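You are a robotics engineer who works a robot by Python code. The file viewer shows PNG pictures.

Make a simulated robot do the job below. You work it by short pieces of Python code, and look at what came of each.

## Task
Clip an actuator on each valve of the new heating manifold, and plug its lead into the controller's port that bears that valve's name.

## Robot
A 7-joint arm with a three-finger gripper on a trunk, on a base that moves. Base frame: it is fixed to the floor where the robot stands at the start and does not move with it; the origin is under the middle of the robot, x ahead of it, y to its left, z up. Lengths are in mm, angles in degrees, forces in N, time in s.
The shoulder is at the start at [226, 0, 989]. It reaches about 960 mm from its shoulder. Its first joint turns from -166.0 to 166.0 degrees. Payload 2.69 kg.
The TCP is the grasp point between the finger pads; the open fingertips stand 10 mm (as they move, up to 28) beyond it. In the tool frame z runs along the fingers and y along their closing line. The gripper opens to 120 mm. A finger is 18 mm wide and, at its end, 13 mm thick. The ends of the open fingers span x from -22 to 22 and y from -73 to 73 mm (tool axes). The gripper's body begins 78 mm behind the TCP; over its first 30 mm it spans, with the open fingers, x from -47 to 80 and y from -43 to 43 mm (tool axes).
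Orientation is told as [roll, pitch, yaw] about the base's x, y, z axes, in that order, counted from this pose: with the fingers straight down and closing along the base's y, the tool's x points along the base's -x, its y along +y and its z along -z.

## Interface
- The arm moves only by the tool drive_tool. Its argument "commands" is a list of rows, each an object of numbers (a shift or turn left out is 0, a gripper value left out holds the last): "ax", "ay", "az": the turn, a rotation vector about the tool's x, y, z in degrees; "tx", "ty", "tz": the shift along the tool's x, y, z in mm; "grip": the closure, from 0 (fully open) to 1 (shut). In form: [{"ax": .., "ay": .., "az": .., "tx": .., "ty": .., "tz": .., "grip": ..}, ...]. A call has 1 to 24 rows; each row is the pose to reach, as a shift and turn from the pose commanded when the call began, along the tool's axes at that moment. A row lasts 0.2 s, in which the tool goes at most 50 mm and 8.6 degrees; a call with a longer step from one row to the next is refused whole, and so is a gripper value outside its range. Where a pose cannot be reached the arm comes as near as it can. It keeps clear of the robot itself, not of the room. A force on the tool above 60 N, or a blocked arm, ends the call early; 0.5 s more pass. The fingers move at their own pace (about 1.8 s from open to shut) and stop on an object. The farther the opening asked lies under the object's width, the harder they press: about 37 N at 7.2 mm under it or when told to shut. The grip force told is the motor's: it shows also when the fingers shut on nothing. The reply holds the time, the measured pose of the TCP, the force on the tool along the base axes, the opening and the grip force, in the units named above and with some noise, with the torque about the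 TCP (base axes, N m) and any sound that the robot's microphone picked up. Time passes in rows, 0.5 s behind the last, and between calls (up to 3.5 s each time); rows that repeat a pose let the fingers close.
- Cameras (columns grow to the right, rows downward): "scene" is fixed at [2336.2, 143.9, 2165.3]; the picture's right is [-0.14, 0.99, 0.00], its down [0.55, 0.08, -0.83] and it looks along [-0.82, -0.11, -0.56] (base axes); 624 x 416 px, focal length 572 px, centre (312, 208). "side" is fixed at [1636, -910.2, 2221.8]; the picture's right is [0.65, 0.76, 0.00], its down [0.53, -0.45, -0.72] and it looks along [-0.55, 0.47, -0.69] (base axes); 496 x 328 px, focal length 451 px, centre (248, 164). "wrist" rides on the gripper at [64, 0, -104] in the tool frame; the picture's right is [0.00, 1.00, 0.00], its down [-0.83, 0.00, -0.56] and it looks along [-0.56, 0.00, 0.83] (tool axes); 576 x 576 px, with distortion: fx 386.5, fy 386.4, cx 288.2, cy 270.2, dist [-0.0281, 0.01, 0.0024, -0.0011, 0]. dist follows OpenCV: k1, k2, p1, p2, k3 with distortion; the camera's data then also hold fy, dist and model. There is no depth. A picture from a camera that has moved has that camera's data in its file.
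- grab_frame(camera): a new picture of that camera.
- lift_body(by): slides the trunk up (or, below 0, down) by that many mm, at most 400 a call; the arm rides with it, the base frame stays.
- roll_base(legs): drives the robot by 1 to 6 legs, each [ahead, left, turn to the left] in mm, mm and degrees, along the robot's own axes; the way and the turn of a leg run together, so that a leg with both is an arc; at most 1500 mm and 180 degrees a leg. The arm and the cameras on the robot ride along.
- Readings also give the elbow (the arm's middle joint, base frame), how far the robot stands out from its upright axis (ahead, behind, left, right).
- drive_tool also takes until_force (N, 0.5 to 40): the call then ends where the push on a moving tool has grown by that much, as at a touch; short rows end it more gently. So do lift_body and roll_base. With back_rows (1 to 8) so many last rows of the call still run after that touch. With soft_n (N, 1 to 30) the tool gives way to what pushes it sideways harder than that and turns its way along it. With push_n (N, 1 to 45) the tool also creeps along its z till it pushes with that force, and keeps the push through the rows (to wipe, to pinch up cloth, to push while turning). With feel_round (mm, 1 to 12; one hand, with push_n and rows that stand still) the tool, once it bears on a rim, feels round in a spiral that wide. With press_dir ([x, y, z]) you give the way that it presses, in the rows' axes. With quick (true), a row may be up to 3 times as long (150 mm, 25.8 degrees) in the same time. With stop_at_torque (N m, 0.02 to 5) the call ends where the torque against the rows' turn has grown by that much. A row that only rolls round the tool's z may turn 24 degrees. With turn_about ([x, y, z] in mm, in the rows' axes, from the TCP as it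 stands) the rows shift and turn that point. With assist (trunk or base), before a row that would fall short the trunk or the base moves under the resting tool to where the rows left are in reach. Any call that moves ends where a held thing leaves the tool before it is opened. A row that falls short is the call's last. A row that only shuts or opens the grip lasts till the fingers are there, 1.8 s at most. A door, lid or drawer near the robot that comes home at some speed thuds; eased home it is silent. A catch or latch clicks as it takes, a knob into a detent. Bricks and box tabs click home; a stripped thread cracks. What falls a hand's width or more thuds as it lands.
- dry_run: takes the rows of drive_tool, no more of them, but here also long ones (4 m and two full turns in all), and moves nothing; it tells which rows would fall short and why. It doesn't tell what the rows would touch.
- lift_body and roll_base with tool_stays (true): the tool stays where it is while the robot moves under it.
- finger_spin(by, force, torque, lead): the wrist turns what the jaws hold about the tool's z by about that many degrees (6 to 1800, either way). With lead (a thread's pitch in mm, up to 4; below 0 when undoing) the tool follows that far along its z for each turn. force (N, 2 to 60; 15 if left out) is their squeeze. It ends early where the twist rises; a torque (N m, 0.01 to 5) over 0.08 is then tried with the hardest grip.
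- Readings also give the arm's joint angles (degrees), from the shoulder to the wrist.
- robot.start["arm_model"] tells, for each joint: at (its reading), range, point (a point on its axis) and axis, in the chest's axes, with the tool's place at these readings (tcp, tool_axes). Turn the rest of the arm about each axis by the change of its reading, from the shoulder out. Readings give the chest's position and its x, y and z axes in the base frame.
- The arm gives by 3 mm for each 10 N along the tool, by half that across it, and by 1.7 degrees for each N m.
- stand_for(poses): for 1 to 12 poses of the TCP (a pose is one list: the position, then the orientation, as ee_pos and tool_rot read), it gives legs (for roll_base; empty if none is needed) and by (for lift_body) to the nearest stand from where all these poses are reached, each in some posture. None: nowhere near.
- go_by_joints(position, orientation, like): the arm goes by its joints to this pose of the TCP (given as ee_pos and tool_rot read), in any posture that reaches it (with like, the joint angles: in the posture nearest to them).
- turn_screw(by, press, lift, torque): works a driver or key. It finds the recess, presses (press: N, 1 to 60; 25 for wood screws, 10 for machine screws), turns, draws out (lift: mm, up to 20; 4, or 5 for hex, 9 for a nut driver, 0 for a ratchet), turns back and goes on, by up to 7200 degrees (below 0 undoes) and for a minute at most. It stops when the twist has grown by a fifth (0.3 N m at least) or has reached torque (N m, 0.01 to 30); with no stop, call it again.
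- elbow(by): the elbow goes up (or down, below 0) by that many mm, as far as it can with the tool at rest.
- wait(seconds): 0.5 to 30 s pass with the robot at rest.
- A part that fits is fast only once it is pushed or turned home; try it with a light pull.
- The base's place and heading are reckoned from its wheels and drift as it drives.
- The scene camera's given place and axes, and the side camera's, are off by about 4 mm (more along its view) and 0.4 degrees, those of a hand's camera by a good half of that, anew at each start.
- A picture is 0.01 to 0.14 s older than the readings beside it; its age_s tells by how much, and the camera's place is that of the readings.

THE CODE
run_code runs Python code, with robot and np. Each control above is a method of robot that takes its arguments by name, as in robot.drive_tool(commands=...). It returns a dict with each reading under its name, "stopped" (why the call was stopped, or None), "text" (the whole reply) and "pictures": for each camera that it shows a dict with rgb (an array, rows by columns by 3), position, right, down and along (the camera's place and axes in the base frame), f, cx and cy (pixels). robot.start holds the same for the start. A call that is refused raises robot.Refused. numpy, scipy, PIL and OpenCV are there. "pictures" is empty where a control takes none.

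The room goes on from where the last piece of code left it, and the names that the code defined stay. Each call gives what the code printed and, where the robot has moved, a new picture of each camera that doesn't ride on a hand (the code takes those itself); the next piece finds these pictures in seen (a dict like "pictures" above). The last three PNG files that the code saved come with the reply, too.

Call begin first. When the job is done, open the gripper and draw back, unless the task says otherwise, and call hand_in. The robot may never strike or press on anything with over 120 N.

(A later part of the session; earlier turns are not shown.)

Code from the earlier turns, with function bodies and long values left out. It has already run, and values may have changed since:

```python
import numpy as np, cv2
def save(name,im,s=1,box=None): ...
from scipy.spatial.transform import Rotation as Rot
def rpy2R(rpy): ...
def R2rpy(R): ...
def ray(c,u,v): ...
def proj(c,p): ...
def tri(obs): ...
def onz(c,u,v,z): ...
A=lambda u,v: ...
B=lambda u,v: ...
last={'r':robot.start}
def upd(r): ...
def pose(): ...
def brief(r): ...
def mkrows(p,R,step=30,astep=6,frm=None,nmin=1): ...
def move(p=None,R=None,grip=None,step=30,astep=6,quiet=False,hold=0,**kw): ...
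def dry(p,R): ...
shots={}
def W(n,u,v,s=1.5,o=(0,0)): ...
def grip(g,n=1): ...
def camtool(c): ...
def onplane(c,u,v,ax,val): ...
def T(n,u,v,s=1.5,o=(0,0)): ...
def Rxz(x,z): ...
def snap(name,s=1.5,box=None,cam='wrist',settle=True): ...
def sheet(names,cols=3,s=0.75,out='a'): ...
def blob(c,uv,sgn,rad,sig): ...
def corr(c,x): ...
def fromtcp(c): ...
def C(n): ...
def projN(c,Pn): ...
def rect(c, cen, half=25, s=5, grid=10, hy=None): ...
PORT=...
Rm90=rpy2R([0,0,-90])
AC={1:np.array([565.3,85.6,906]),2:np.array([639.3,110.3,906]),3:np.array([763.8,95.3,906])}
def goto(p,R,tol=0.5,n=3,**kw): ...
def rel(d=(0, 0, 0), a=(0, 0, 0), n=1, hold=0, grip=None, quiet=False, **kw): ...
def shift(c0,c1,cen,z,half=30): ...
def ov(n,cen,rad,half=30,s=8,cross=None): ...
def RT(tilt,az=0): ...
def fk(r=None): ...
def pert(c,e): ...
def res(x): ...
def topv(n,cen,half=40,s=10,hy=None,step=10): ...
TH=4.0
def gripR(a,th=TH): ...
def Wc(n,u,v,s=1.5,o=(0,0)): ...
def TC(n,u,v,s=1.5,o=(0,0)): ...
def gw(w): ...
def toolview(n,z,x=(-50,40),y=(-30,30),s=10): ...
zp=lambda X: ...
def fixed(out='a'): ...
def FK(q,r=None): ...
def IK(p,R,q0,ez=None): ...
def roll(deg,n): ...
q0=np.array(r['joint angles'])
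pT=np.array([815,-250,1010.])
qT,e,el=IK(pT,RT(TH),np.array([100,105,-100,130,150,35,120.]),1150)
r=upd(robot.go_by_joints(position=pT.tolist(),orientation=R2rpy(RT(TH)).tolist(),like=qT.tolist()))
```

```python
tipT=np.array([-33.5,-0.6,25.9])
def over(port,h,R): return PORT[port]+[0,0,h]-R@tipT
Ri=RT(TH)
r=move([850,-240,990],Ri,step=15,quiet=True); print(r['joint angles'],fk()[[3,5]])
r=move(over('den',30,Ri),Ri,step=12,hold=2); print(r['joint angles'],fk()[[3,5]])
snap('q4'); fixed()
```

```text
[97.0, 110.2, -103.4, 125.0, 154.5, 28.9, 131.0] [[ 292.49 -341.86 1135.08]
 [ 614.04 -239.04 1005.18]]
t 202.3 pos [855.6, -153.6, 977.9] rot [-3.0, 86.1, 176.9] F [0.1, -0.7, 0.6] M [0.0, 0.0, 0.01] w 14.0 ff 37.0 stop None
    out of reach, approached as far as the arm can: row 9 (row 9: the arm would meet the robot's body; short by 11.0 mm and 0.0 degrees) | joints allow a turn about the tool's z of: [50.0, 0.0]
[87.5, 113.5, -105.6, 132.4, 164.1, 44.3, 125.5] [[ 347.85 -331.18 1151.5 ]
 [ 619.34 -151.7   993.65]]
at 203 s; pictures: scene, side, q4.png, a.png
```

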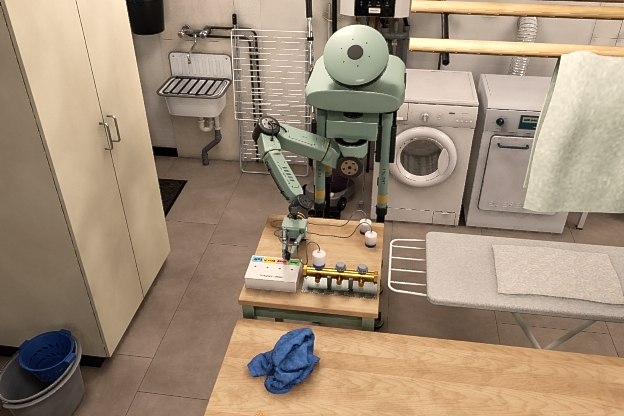

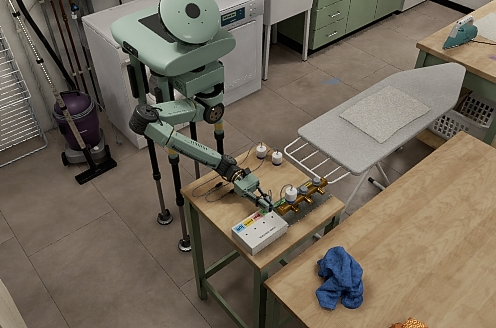

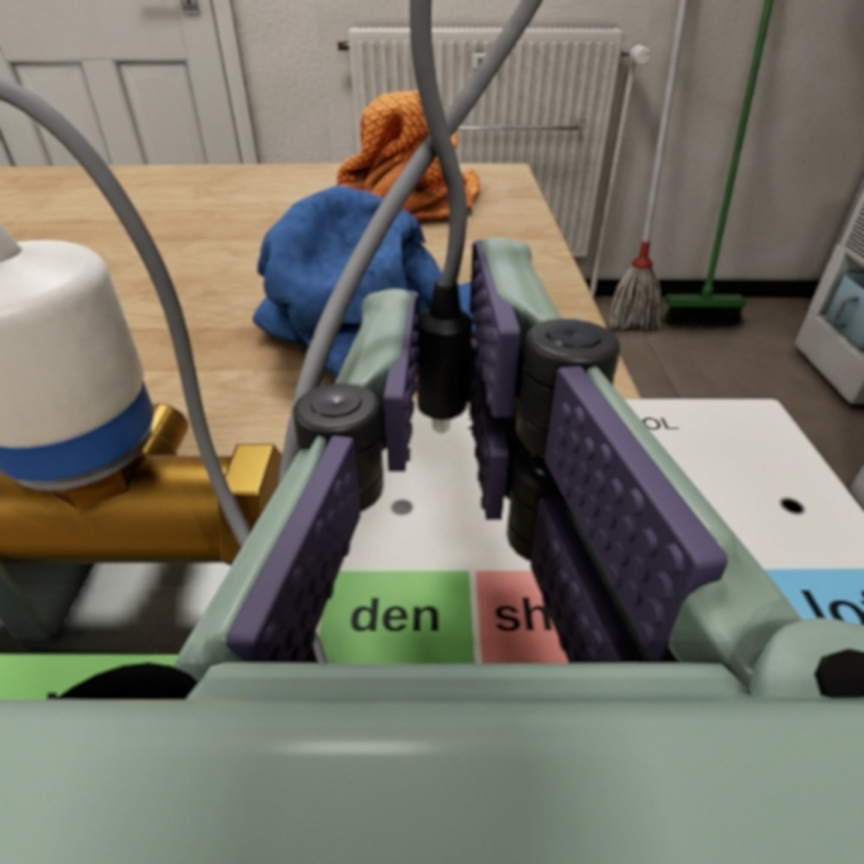

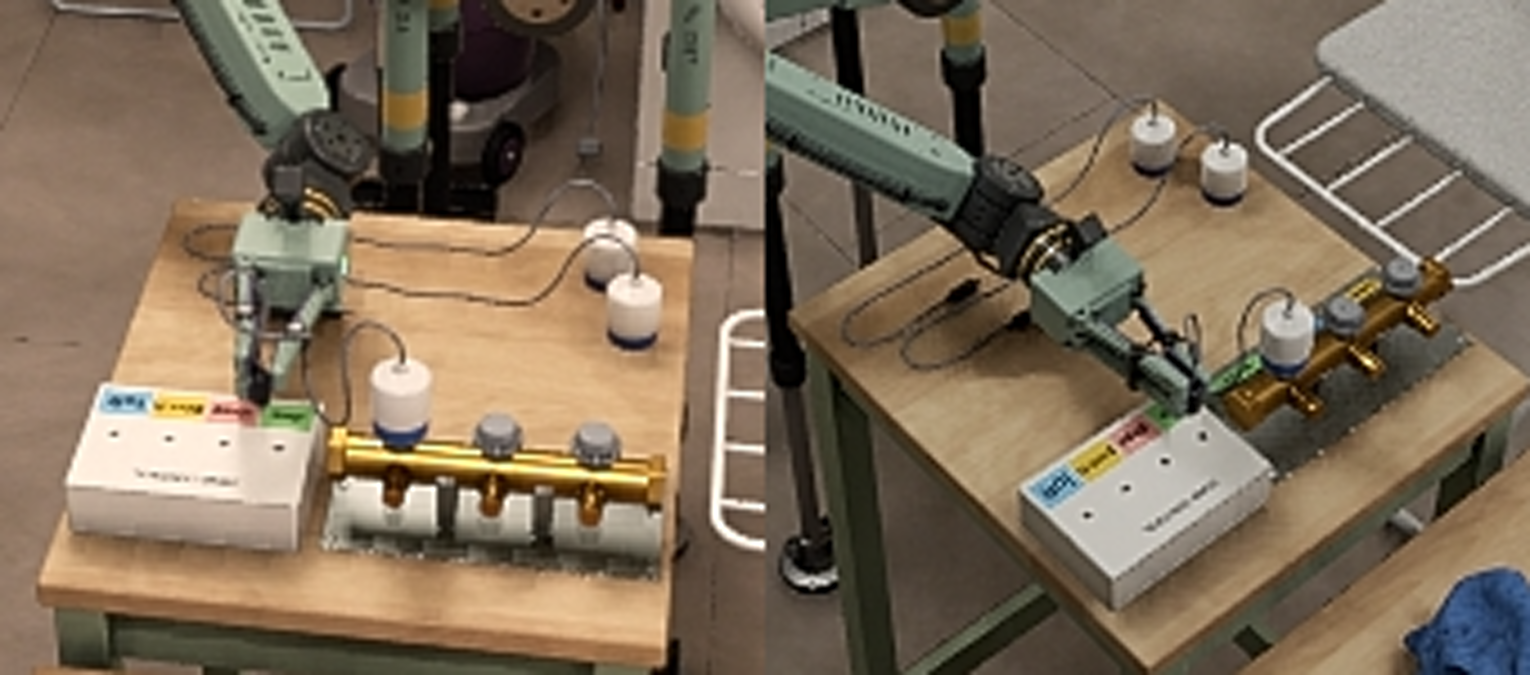

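```python
q0=np.array(last['r']['joint angles'])
for az in (-10,0,10,20,25):
  for h in (20,-9):
    R=RT(TH,az); print(az,h,*IK(over('den',h,R),R,q0,1120))
```

```text
-10 20 [  74.61  124.   -119.02  134.1   164.     63.23  138.57] 22.533055826888514 [ 410.86 -287.88 1203.74]
-10 -9 [  74.63  115.96 -118.28  133.53  164.     65.27  131.06] 14.202226931762977 [ 417.04 -310.03 1159.15]
0 20 [  85.73  111.31 -106.7   132.54  164.     46.2   123.3 ] 0.27283389629625276 [ 358.27 -334.69 1138.02]
0 -9 [  83.99  108.68 -110.91  131.83  159.48   48.21  124.3 ] 1.7261757080684378e-05 [ 368.22 -338.81 1120.  ]
10 20 [  90.44  108.18 -105.49  128.18  149.75   30.11  131.57] 6.543922653727378e-05 [ 330.7  -344.28 1120.  ]
10 -9 [  87.84  108.72 -111.33  127.48  142.69   33.98  137.47] 9.301459764848313e-05 [ 345.2  -342.66 1119.99]
20 20 [  91.63  108.28 -106.57  121.94  115.3    20.17  163.83] 0.00037429008434637753 [ 323.34 -344.87 1119.99]
20 -9 [  89.12  108.8  -112.21  121.27  112.3    25.11  165.51] 0.0003189764887443819 [ 337.29 -343.62 1119.99]
25 20 [ 95.1   89.06 -94.73 118.27 164.    -1.75 102.81] 0.6045218835561945 [ 302.32 -360.66 1007.8 ]
25 -9 [ 95.14  85.21 -96.87 117.63 164.    -2.01  98.42] 0.733761855369844 [ 302.11 -359.15  982.36]
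at 203 s; pictures: none, as the robot has not moved
```

```python
def Rins(at,az):
    at=np.array(at,float);at/=np.linalg.norm(at)
    R=RT(TH,az); v=R@at; w=np.array([0,0,-1.]); ax=np.cross(v,w)
    return Rot.from_rotvec(ax/np.linalg.norm(ax)*np.arcsin(np.linalg.norm(ax))).as_matrix()@R
aT=np.array([-1,-0.025,np.tan(np.radians(TH))])
Ri=Rins(aT,12)
r=move(over('den',30,Ri)+[0,-10,0],Ri,step=10,astep=3,quiet=True); print(r['joint angles'],fk()[[3,5]])
r=move(over('den',12,Ri),Ri,step=6,hold=2,until_force=3); print(r['joint angles'],fk()[[3,5]])
c=snap('q5',0)
def zoom(n,box=(240,225,350,345),s=8,out='a',marks=()):
    im=shots[n]['rgb'][box[1]:box[3],box[0]:box[2]]; im=cv2.resize(im,None,fx=s,fy=s,interpolation=cv2.INTER_CUBIC); im=(255*(im/255.)**0.8).astype(np.uint8)
    for m in marks: cv2.drawMarker(im,(int((m[0]+.5-box[0])*s),int((m[1]+.5-box[1])*s)),(255,0,0),cv2.MARKER_CROSS,9,1)
    if out: save(out,im)
    return im
cc=C('q5'); ct=camtool(cc)
mk=[proj(ct,tipT),proj(cc,PORT['den']),proj(cc,c['tcp']+c['R']@tipT-[0,0,12])]; print(mk)
zoom('q5',marks=mk); save('b',c['rgb'],1.5)
```

```text
[93.0, 105.8, -102.3, 126.6, 149.7, 23.5, 128.3] [[ 315.51 -348.93 1107.41]
 [ 626.56 -203.91  993.13]]
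t 205.6 pos [856.0, -146.6, 956.1] rot [18.3, 85.9, -149.8] F [-0.8, 0.1, -1.0] M [0.0, 0.01, -0.01] w 14.0 ff 37.0 stop None
    mean force: [0.22, 0.52, -0.13] | joints allow a turn about the tool's z of: [60.0, -30.0]
[91.7, 103.2, -104.7, 127.4, 148.0, 26.3, 127.1] [[ 323.67 -353.15 1091.01]
 [ 625.97 -194.46  971.54]]
[array([292.51, 288.85]), array([291.07, 305.81]), array([291.67, 309.4 ])]
at 206 s; pictures: scene, side, a.png, b.png
```

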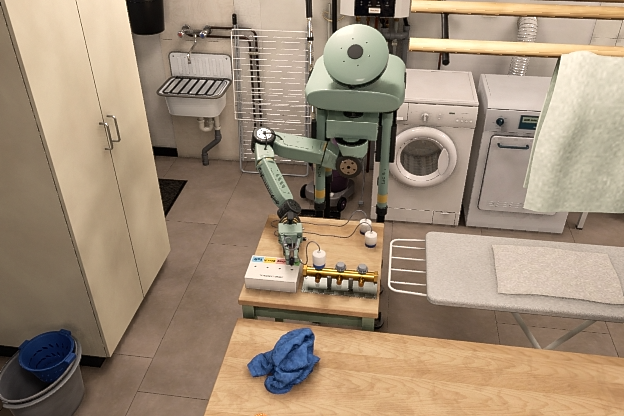

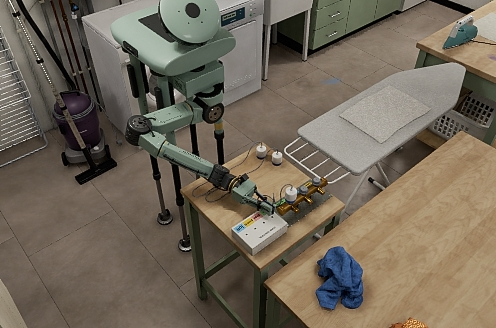

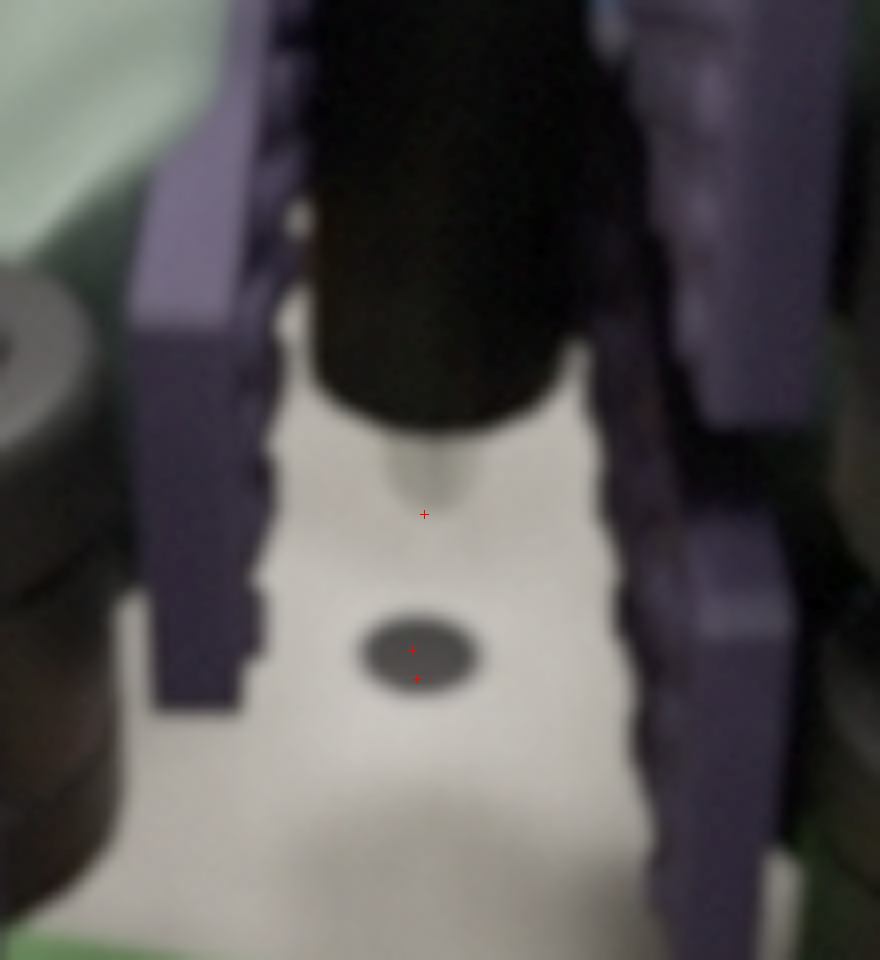

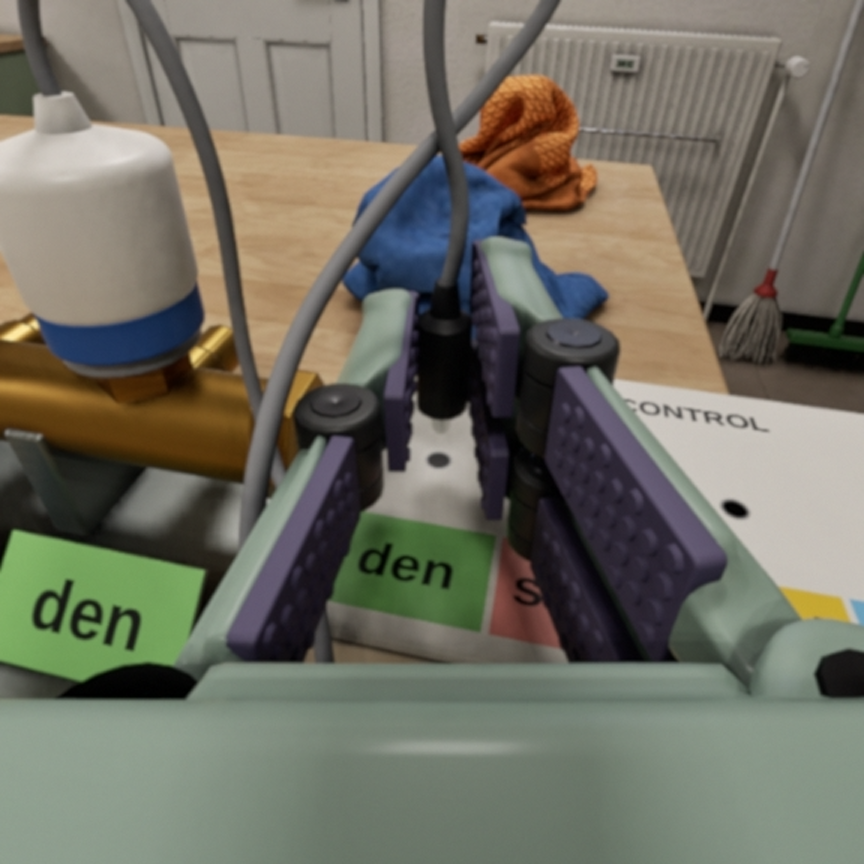

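```python
R=pose()[1]
rel(-R[:,1]*0.4+[0,0,-7],n=5,hold=2)
c=snap('q6',0); im1=zoom('q6',out=None,s=6)
r=rel((0,0,-14),n=20,until_force=3)
c=snap('q7',0); im2=zoom('q7',out=None,s=6); save('a',np.hstack([im1,im2]))
print((c['tcp']+c['R']@tipT)-PORT['den'])
```

```text
t 207.7 pos [856.2, -146.4, 950.2] rot [17.9, 85.9, -150.1] F [0.2, -1.4, -0.3] M [0.01, 0.01, 0.01] w 14.0 ff 37.3 stop None
    mean force: [-0.26, 0.12, -0.51] | joints allow a turn about the tool's z of: [70.0, -30.0]
t 211.8 pos [857.3, -145.0, 941.0] rot [17.7, 85.9, -150.2] F [-0.6, 0.1, -0.3] M [0.02, 0.01, 0.0] w 14.0 ff 36.5 stop stopped in row 15: the force on the tool changed by as much as was asked; the commanded pose now lies on the row's line, as far along as the tool got
    joints allow a turn about the tool's z of: [70.0, -40.0] | stopped in row 15: the force on the tool changed by as much as was asked; the commanded pose now lies on the row's line, as far along as the tool got
[ 0.33  1.42 -4.48]
at 212 s; pictures: scene, side, a.png
```

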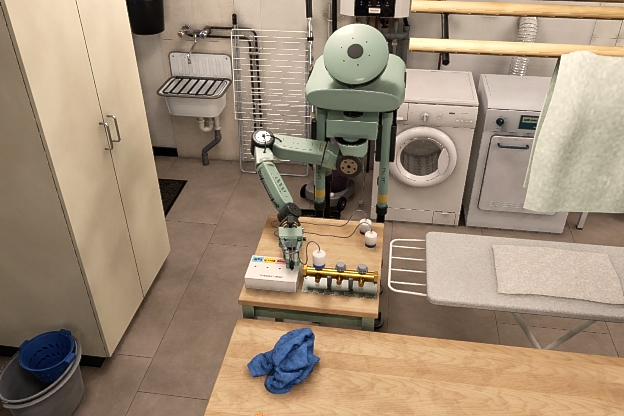

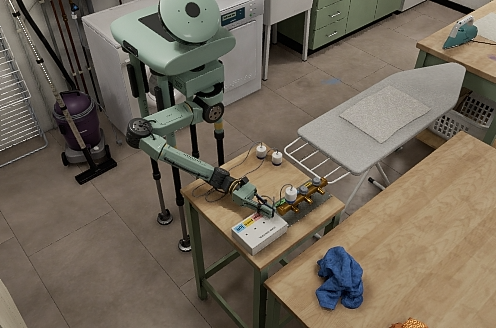

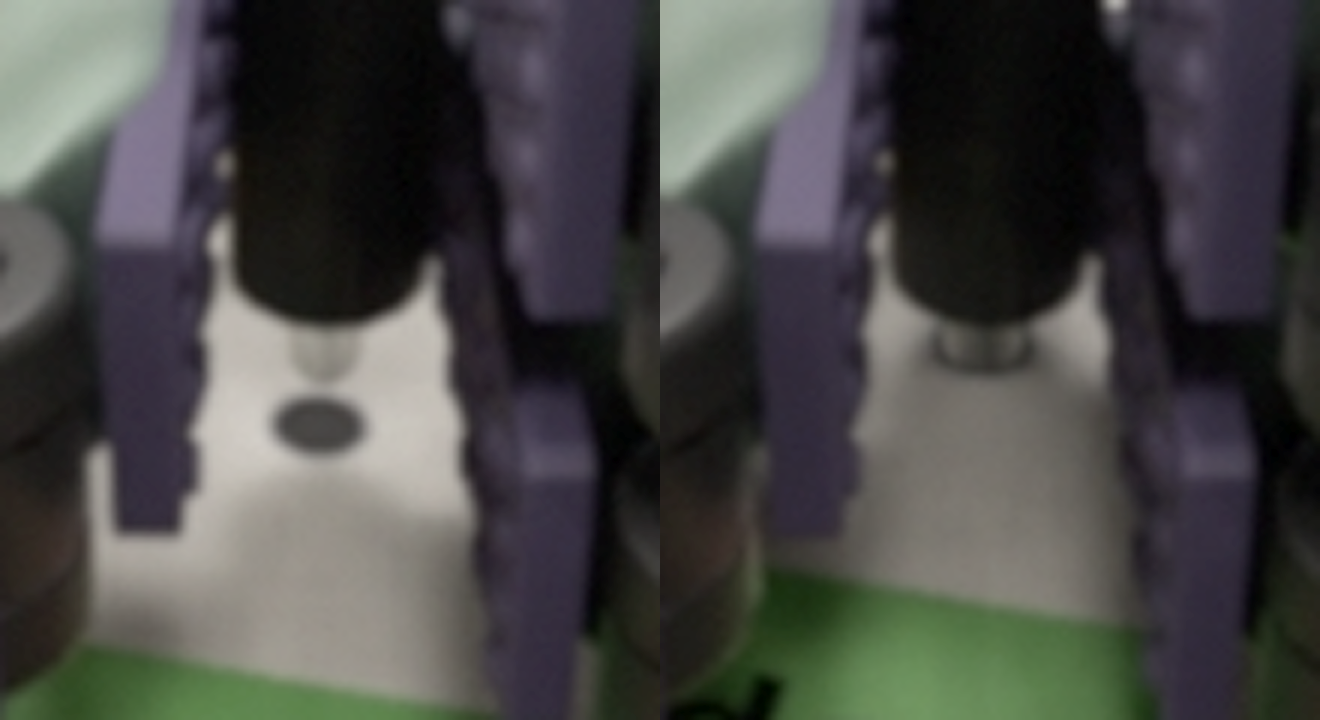

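```python
r=rel((0,0,-9),n=18,until_force=12)
c=snap('q8',0); zoom('q8',s=6); print((c['tcp']+c['R']@tipT)-PORT['den']); brief(last['r'])
```

```text
t 216.4 pos [856.4, -146.5, 938.5] rot [23.3, 86.6, -144.8] F [0.5, 0.4, 2.3] M [0.0, -0.07, 0.01] w 14.0 ff 37.2 stop stopped in row 18: the force on the tool changed by as much as was asked; the commanded pose now lies on the row's line, as far along as the tool got
    joints allow a turn about the tool's z of: [70.0, -40.0] | stopped in row 18: the force on the tool changed by as much as was asked; the commanded pose now lies on the row's line, as far along as the tool got
[-0.12 -0.13 -6.73]
t 216.9 pos [856.6, -146.4, 938.6] rot [21.1, 86.2, -147.1] F [0.1, 0.0, 4.1] M [0.04, -0.08, 0.0] w 14.0 ff 37.6 stop None
    mean force: [0.27, 0.23, 2.75]
at 217 s; pictures: scene, side, a.png
```

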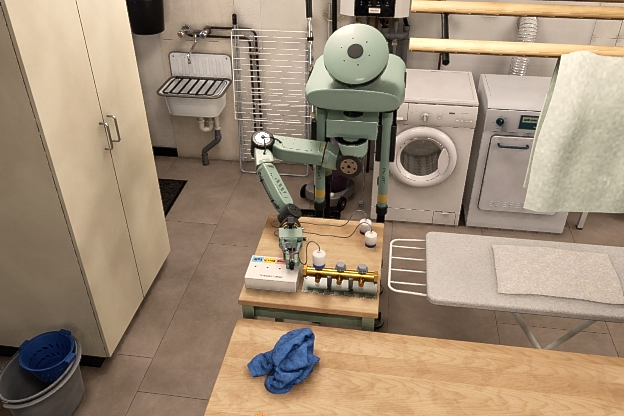

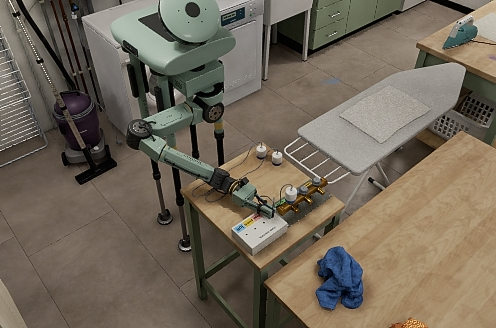

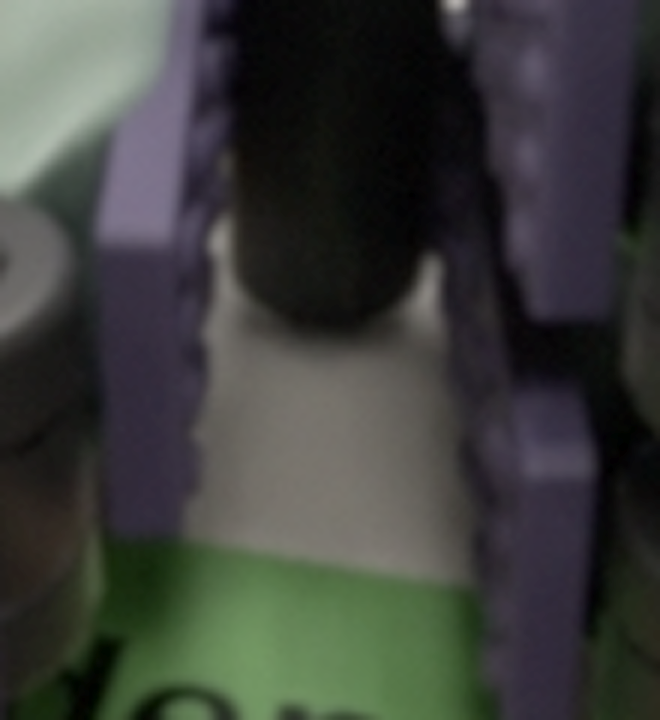

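```python
for i in range(5):
    r=rel((0,0,-2),n=4,hold=2)
    if 'heard' in r['text'] or r['ft_force'][2]>20: break
c=snap('q9',0); zoom('q9',s=6); print((c['tcp']+c['R']@tipT)-PORT['den'])
```

```text
t 218.2 pos [856.4, -146.4, 938.5] rot [23.7, 86.5, -144.6] F [0.1, -0.1, 6.8] M [0.03, -0.13, 0.01] w 14.0 ff 36.5 stop None
    mean force: [0.27, 0.09, 7.25] | joints allow a turn about the tool's z of: [70.0, -40.0]
t 219.5 pos [856.3, -146.4, 938.4] rot [25.5, 86.6, -142.8] F [0.2, -0.5, 9.0] M [0.05, -0.22, 0.04] w 14.0 ff 37.1 stop None
    mean force: [-0.14, -0.04, 9.46] | joints allow a turn about the tool's z of: [70.0, -40.0]
t 220.8 pos [856.6, -146.0, 936.0] rot [25.8, 86.6, -142.5] F [0.3, 0.2, 9.5] M [0.06, -0.23, 0.0] w 14.0 ff 36.7 stop None
    mean force: [1.15, 0.2, 8.8] | joints allow a turn about the tool's z of: [70.0, -40.0]
t 222.1 pos [857.3, -145.9, 934.7] rot [26.2, 86.6, -142.1] F [0.4, 1.0, 11.1] M [0.06, -0.22, 0.02] w 14.0 ff 37.2 stop None
    mean force: [0.08, 0.64, 10.35] | joints allow a turn about the tool's z of: [70.0, -40.0] | heard: snap
[  0.89   0.4  -10.42]
at 223 s; pictures: scene, side, a.png
```

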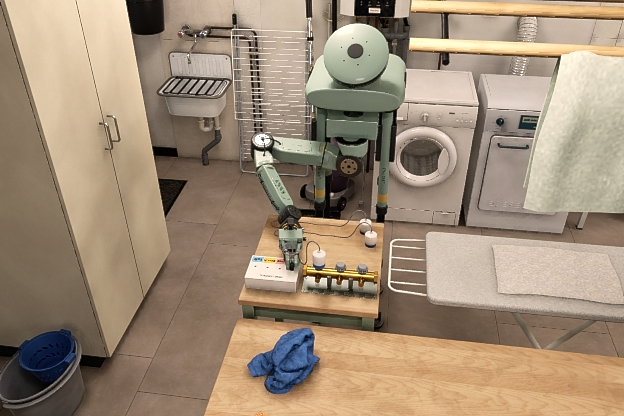

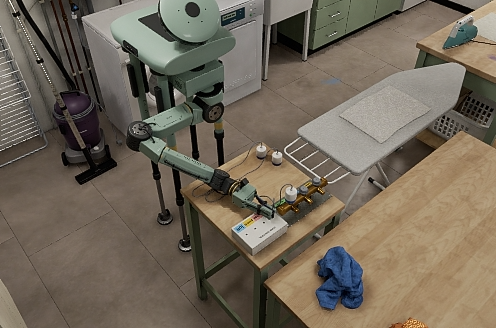

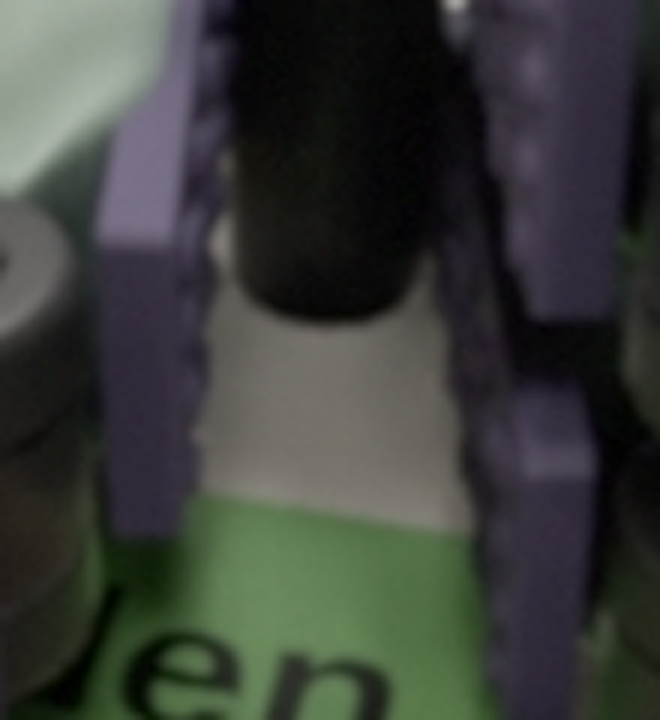

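```python
r=rel((0,0,-2),n=4,hold=2)
r=rel((0,0,6),n=6,hold=2)
for i in range(5):
    r=rel((0,0,1.2),n=2,hold=3)
    if r['mean force'][2]<-3.5: break
c=snap('q10',0); zoom('q10',s=6)
```

```text
t 223.9 pos [857.2, -145.9, 934.6] rot [29.8, 86.8, -138.4] F [-0.5, -0.2, 15.9] M [0.07, -0.27, 0.02] w 14.0 ff 36.5 stop None
    mean force: [0.74, 0.8, 14.88] | joints allow a turn about the tool's z of: [70.0, -50.0]
t 225.6 pos [857.6, -145.9, 934.9] rot [20.7, 86.2, -147.5] F [1.0, 0.2, 3.6] M [0.0, -0.05, -0.02] w 14.0 ff 37.2 stop None
    mean force: [1.15, 0.54, 3.27] | joints allow a turn about the tool's z of: [70.0, -40.0]
t 226.7 pos [857.7, -145.9, 935.0] rot [19.7, 86.2, -148.6] F [0.9, -1.0, 0.5] M [0.0, -0.04, 0.0] w 14.0 ff 36.6 stop None
    mean force: [0.42, 0.01, 0.19] | joints allow a turn about the tool's z of: [70.0, -40.0]
t 227.8 pos [857.6, -145.8, 935.8] rot [17.7, 85.6, -150.5] F [0.2, -0.6, -6.7] M [-0.05, 0.17, -0.03] w 14.0 ff 37.3 stop None
    mean force: [-0.37, 0.48, -5.83] | joints allow a turn about the tool's z of: [70.0, -40.0]
at 228 s; pictures: scene, side, a.png
```

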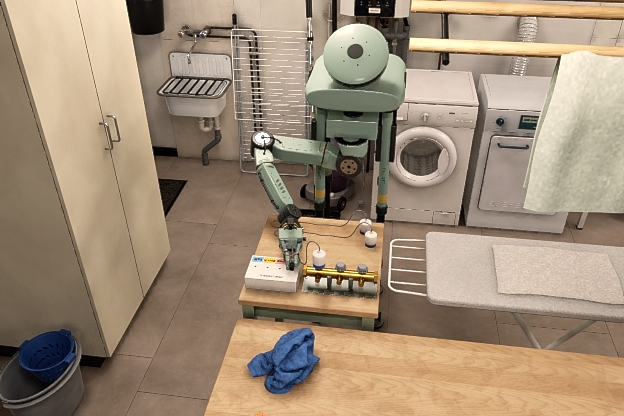

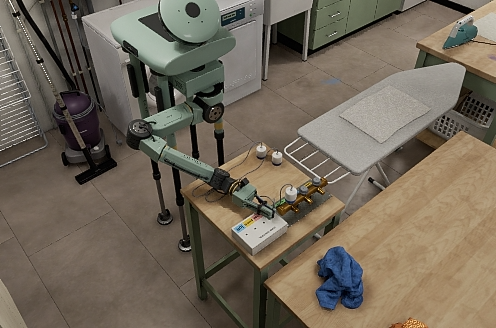

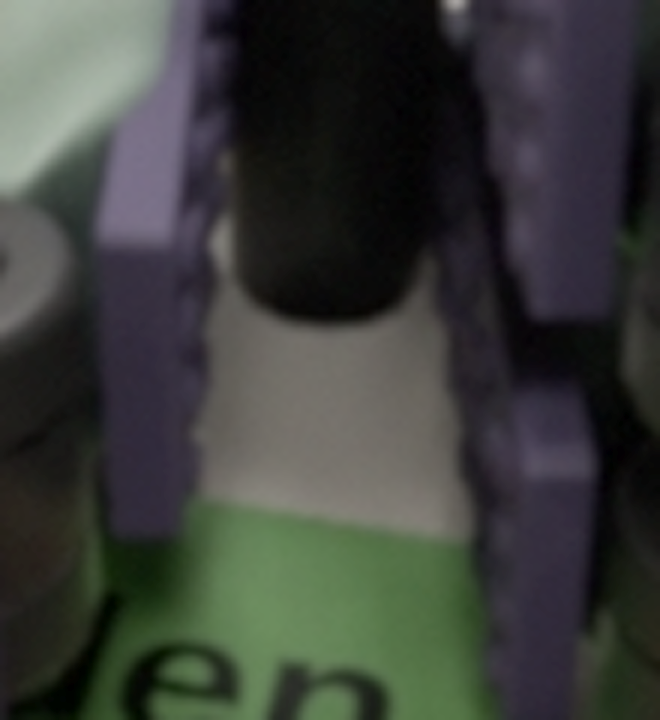

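```python
r=rel((0,0,-1.5),n=2,hold=2)
grip(gw(26),3)
R=pose()[1]
rel((0,0,4),n=2)
r=rel(-R[:,2]*45,n=8,until_force=4)
snap('q11'); fixed()
```

```text
t 229.2 pos [857.5, -145.8, 935.7] rot [19.0, 85.9, -149.0] F [-1.5, -0.2, -2.0] M [0.0, 0.1, 0.06] w 14.0 ff 36.8 stop None
    mean force: [-1.2, 0.11, -2.68] | joints allow a turn about the tool's z of: [70.0, -40.0]
t 230.4 pos [857.5, -145.8, 935.7] rot [19.0, 86.0, -149.0] F [0.7, -0.7, 0.3] M [0.02, 0.0, 0.01] w 26.2 ff 0.1 stop None
    mean force: [-0.23, 0.08, -0.44] | joints allow a turn about the tool's z of: [70.0, -40.0]
t 231.1 pos [857.4, -146.0, 937.9] rot [19.3, 85.9, -148.7] F [0.0, 0.5, 0.1] M [0.02, 0.01, -0.03] w 26.2 ff 0.1 stop None
    joints allow a turn about the tool's z of: [70.0, -40.0]
t 233.4 pos [813.2, -155.1, 941.9] rot [19.7, 85.8, -148.5] F [0.0, 0.2, 1.1] M [0.06, 0.01, 0.01] w 26.2 ff 0.0 stop None
    joints allow a turn about the tool's z of: [70.0, -40.0]
at 234 s; pictures: scene, side, q11.png, a.png
```

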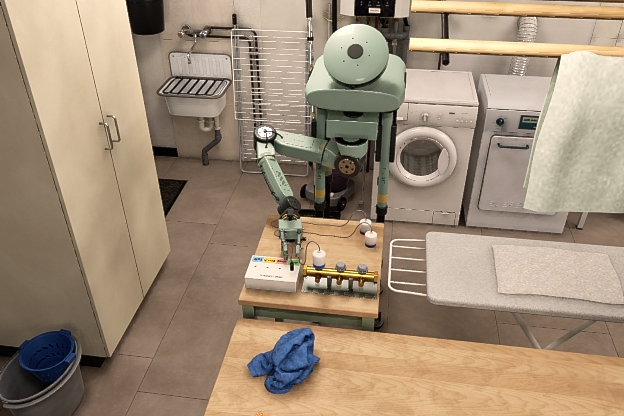

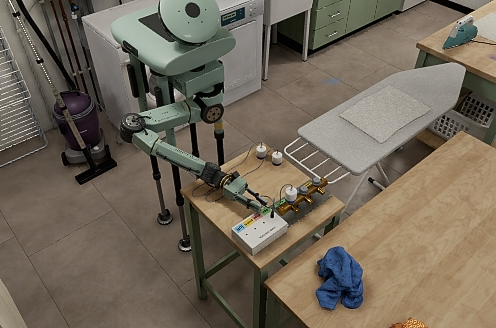

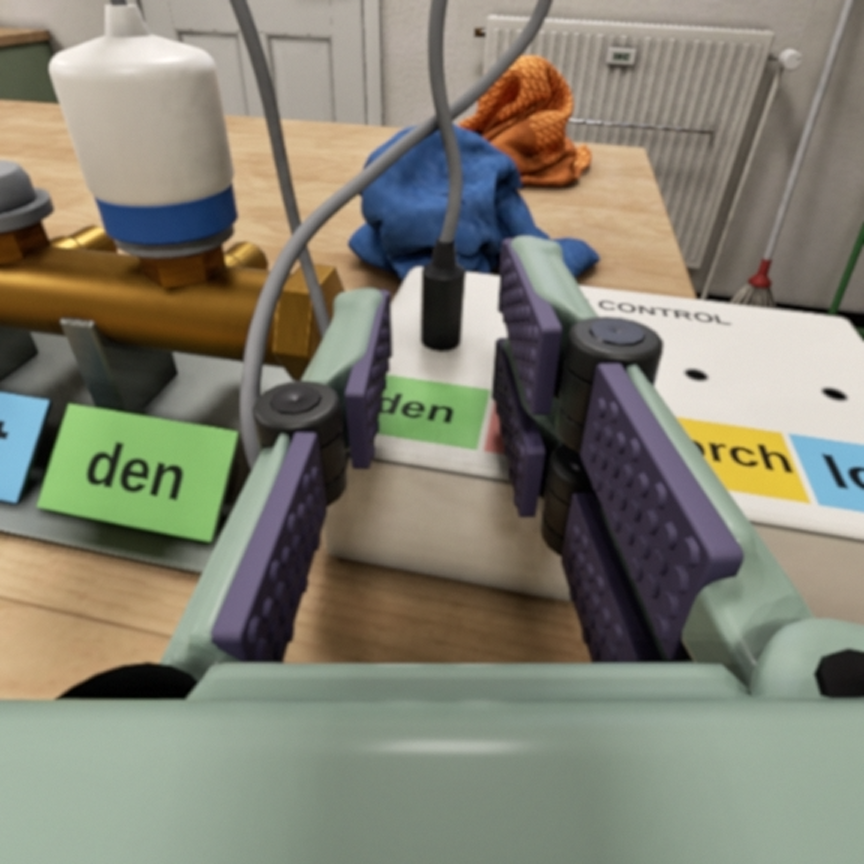

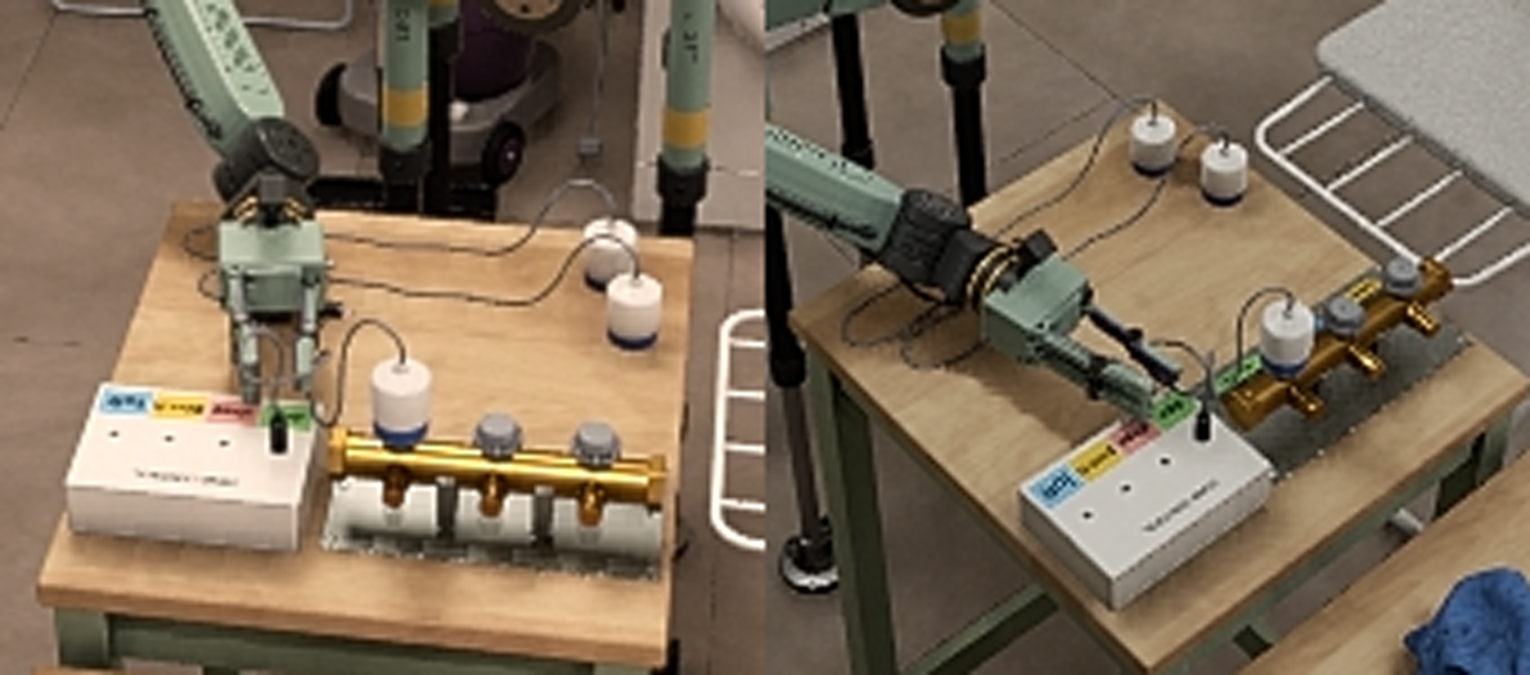

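```python
R=pose()[1]
move([785,-200,965],R,step=15,quiet=True)
r=move([785,-230,1040],R,step=15); print(r['joint angles'],fk()[[3,5]])
def plan(p,R,qg,ez=None):
    q0=np.array(last['r']['joint angles']); qT,e,el=IK(np.array(p,float),R,np.array(qg,float),ez); print(qT,round(e,2),el)
    for t in np.linspace(0,1,7):
        o,Q=FK(q0+(qT-q0)*t); print('  ',round(t,2),'tcp',o[-1].round(),'elbow',o[3].round(),'wrist',o[5].round(),'z',Q[:,2])
    return qT
def gj(p,R,q):
    r=upd(robot.go_by_joints(position=[float(v) for v in p],orientation=R2rpy(R).tolist(),like=[float(v) for v in q])); brief(r); print(r['joint angles'],fk()[[3,5]]); return r
qT=plan([690,-150,1080],Rm90,[75,110,-70,100,115,-110,120])
```

```text
t 236.8 pos [787.2, -228.4, 1039.9] rot [18.8, 85.9, -149.4] F [-0.8, 0.2, -0.3] M [0.01, 0.01, 0.02] w 26.2 ff 0.1 stop None
    joints allow a turn about the tool's z of: [50.0, -60.0]
[111.8, 102.7, -90.0, 128.1, 144.1, 5.4, 135.1] [[ 203.96 -338.48 1098.27]
 [ 557.67 -275.95 1055.54]]
[  78.24  112.94  -62.15  101.31  119.8  -110.21  124.23] 0.0 [ 398.42 -311.34 1174.59]
   0.0 tcp [ 788. -228. 1040.] elbow [ 204. -338. 1098.] wrist [ 558. -276. 1056.] z [ 0.98  0.2  -0.07]
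   0.17 tcp [ 796. -169. 1032.] elbow [ 238. -343. 1111.] wrist [ 592. -268. 1094.] z [ 0.87  0.42 -0.27]
   0.33 tcp [ 788. -131. 1022.] elbow [ 272. -344. 1124.] wrist [ 622. -253. 1136.] z [ 0.7   0.52 -0.48]
   0.5 tcp [ 769. -114. 1016.] elbow [ 306. -341. 1137.] wrist [ 649. -233. 1179.] z [ 0.51  0.51 -0.69]
   0.67 tcp [ 745. -115. 1022.] elbow [ 338. -335. 1150.] wrist [ 669. -208. 1224.] z [ 0.32  0.39 -0.86]
   0.83 tcp [ 719. -130. 1043.] elbow [ 369. -325. 1162.] wrist [ 683. -180. 1270.] z [ 0.15  0.21 -0.97]
   1.0 tcp [ 690. -150. 1080.] elbow [ 398. -311. 1175.] wrist [ 690. -150. 1315.] z [-0. -0. -1.]
at 237 s; pictures: scene, side
```

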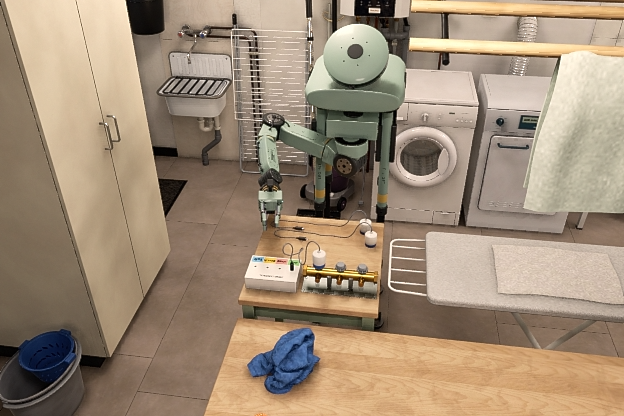

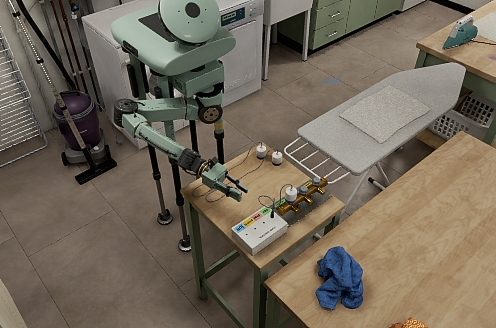

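```python
r=move([775,-250,1085],R,step=15); print(r['joint angles'],fk()[[3,5]])
qT=plan([680,-170,1085],Rm90,[75,110,-70,100,115,-110,120])
gj([680,-170,1085],Rm90,qT)
r=move([AC[2][0],AC[2][1],1050],Rm90,grip=gw(66)); print(r['joint angles'],fk()[[3,5]])
r=move([AC[2][0],AC[2][1],965],Rm90,hold=2); print(r['joint angles'],fk()[[3,5]])
c=snap('r0')
save('a',ov('r0',np.r_[c['tcp'][:2],909],21.25,30,12))
```

```text
t 238.0 pos [773.7, -249.3, 1086.3] rot [18.8, 85.8, -149.4] F [0.1, -0.1, -0.7] M [-0.03, 0.02, 0.04] w 26.2 ff 0.0 stop None
    joints allow a turn about the tool's z of: [50.0, -350.0]
[115.3, 103.5, -83.3, 125.4, 146.1, -2.0, 137.4] [[ 183.9  -329.86 1107.29]
 [ 544.12 -297.55 1101.01]]
[  80.72  112.34  -61.07  100.91  119.5  -111.57  121.73] 0.0 [ 384.5  -316.63 1171.9 ]
   0.0 tcp [ 774. -249. 1085.] elbow [ 184. -330. 1107.] wrist [ 544. -298. 1101.] z [ 0.98  0.21 -0.07]
   0.17 tcp [ 782. -193. 1070.] elbow [ 218. -337. 1118.] wrist [ 576. -287. 1135.] z [ 0.87  0.4  -0.27]
   0.33 tcp [ 774. -155. 1054.] elbow [ 253. -340. 1129.] wrist [ 606. -272. 1170.] z [ 0.71  0.49 -0.5 ]
   0.5 tcp [ 756. -138. 1042.] elbow [ 287. -340. 1140.] wrist [ 632. -251. 1207.] z [ 0.53  0.48 -0.7 ]
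   0.67 tcp [ 732. -139. 1041.] elbow [ 321. -336. 1151.] wrist [ 653. -226. 1245.] z [ 0.34  0.37 -0.86]
   0.83 tcp [ 707. -151. 1055.] elbow [ 354. -328. 1162.] wrist [ 669. -199. 1283.] z [ 0.16  0.2  -0.97]
   1.0 tcp [ 680. -170. 1085.] elbow [ 385. -317. 1172.] wrist [ 680. -170. 1320.] z [ 0.  0. -1.]
t 241.0 pos [680.0, -170.8, 1086.1] rot [0.0, -0.1, -90.1] F [-0.1, -0.1, 0.2] M [0.0, -0.02, 0.02] w 26.2 ff 0.2 stop None
[79.8, 111.2, -60.4, 100.8, 118.5, -112.8, 122.5] [[ 389.95 -319.11 1166.5 ]
 [ 681.52 -170.44 1320.52]]
t 243.4 pos [638.8, 110.5, 1048.4] rot [0.0, -0.3, -90.1] F [0.9, 0.9, -0.3] M [-0.03, 0.02, 0.01] w 66.2 ff 0.0 stop None
    joints allow a turn about the tool's z of: [10.0, -340.0]
[51.2, 119.0, -62.9, 115.6, 128.1, -99.0, 164.5] [[ 517.8  -219.13 1209.37]
 [ 639.01  113.21 1284.85]]
t 244.4 pos [638.5, 111.2, 965.6] rot [-0.2, 0.4, -90.0] F [-0.1, 0.3, 0.8] M [0.01, -0.02, 0.03] w 66.2 ff 0.0 stop None
    mean force: [0.34, 0.19, -0.99] | joints allow a turn about the tool's z of: [10.0, -350.0]
[51.4, 113.5, -70.8, 124.1, 120.2, -91.1, 167.1] [[ 529.96 -233.08 1174.97]
 [ 640.02  110.42 1202.06]]
at 245 s; pictures: scene, side, r0.png, a.png
```

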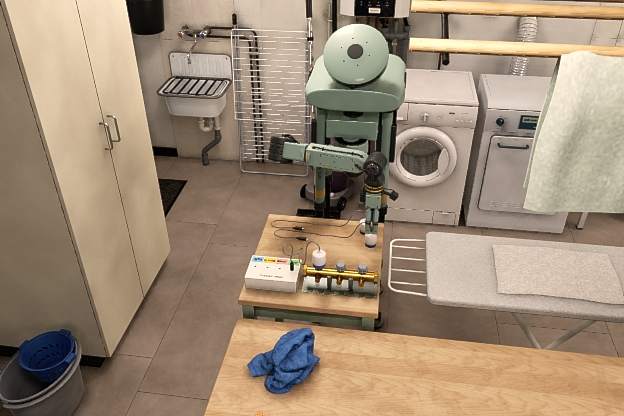

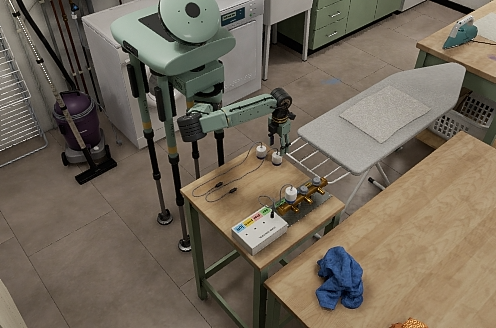

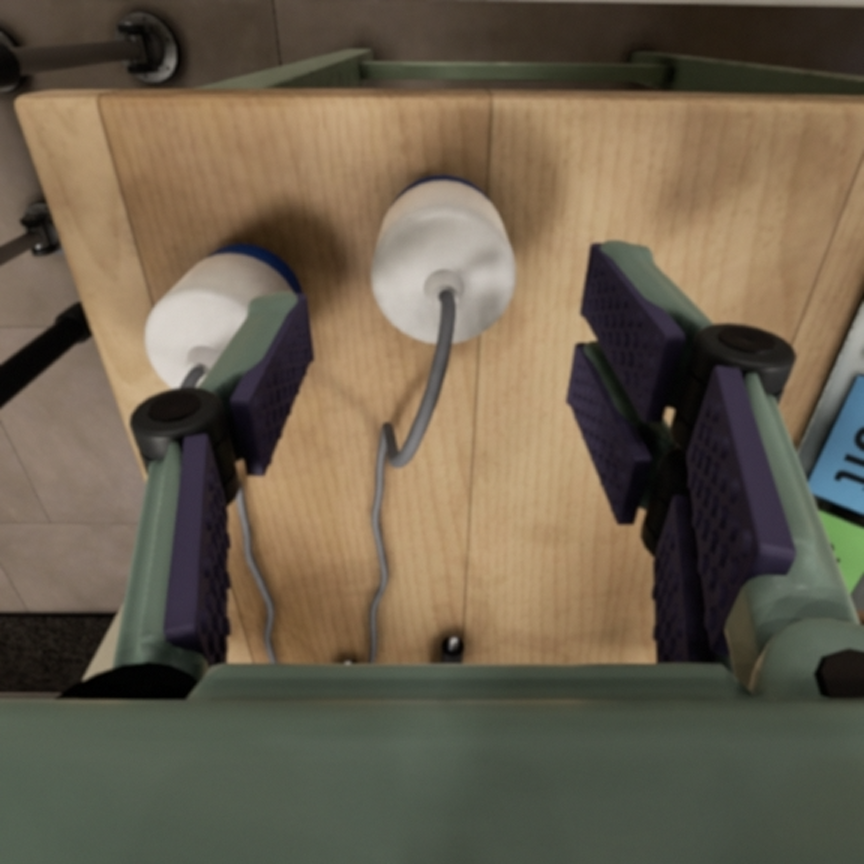

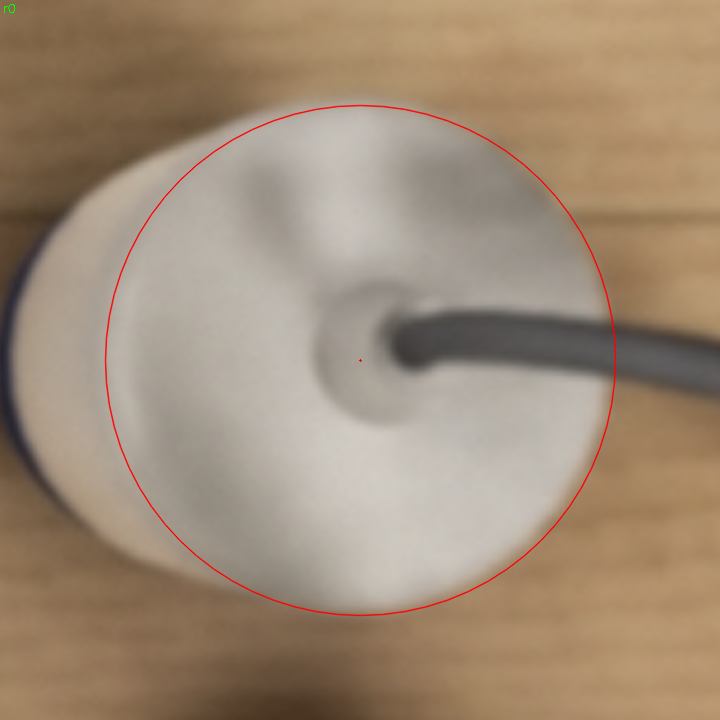

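```python
rel((0.4,0.4,-25),n=3,hold=1,grip=gw(58))
r=rel((0,0,-42),n=6,hold=1,until_force=5); print(r['joint angles'])
if not r['stopped']:
    grip(0.60,2); grip(1.0,3)
c=snap('r1')
save('a',np.hstack([ov('n3',np.r_[shots['n3']['tcp'][:2],909],21.25,30,8),ov('r1',np.r_[c['tcp'][:2],909],21.25,30,8)]))
```

```text
t 246.0 pos [639.0, 111.6, 940.8] rot [-0.2, 0.4, -90.0] F [-0.6, -0.6, 0.4] M [-0.02, 0.0, 0.02] w 58.6 ff 0.2 stop None
    joints allow a turn about the tool's z of: [10.0, -350.0]
t 248.1 pos [640.9, 110.6, 898.7] rot [-0.2, 0.4, -90.0] F [-0.7, 0.0, 0.5] M [-0.02, 0.03, 0.02] w 58.6 ff 0.0 stop None
    joints allow a turn about the tool's z of: [10.0, -350.0]
[50.4, 109.5, -79.1, 128.7, 112.1, -85.7, 169.4]
t 248.8 pos [640.9, 110.6, 898.7] rot [-0.2, 0.4, -90.0] F [-0.3, 0.4, -0.3] M [0.0, 0.0, 0.0] w 47.6 ff 0.1 stop None
    mean force: [0.02, 0.03, 0.17] | joints allow a turn about the tool's z of: [10.0, -350.0]
t 250.0 pos [640.8, 110.6, 898.8] rot [-0.2, 0.4, -90.0] F [0.2, -0.5, 0.2] M [0.0, -0.01, 0.02] w 43.6 ff 34.8 stop None
    mean force: [0.1, 0.25, -0.07] | joints allow a turn about the tool's z of: [10.0, -350.0]
at 251 s; pictures: scene, side, r1.png, a.png
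```

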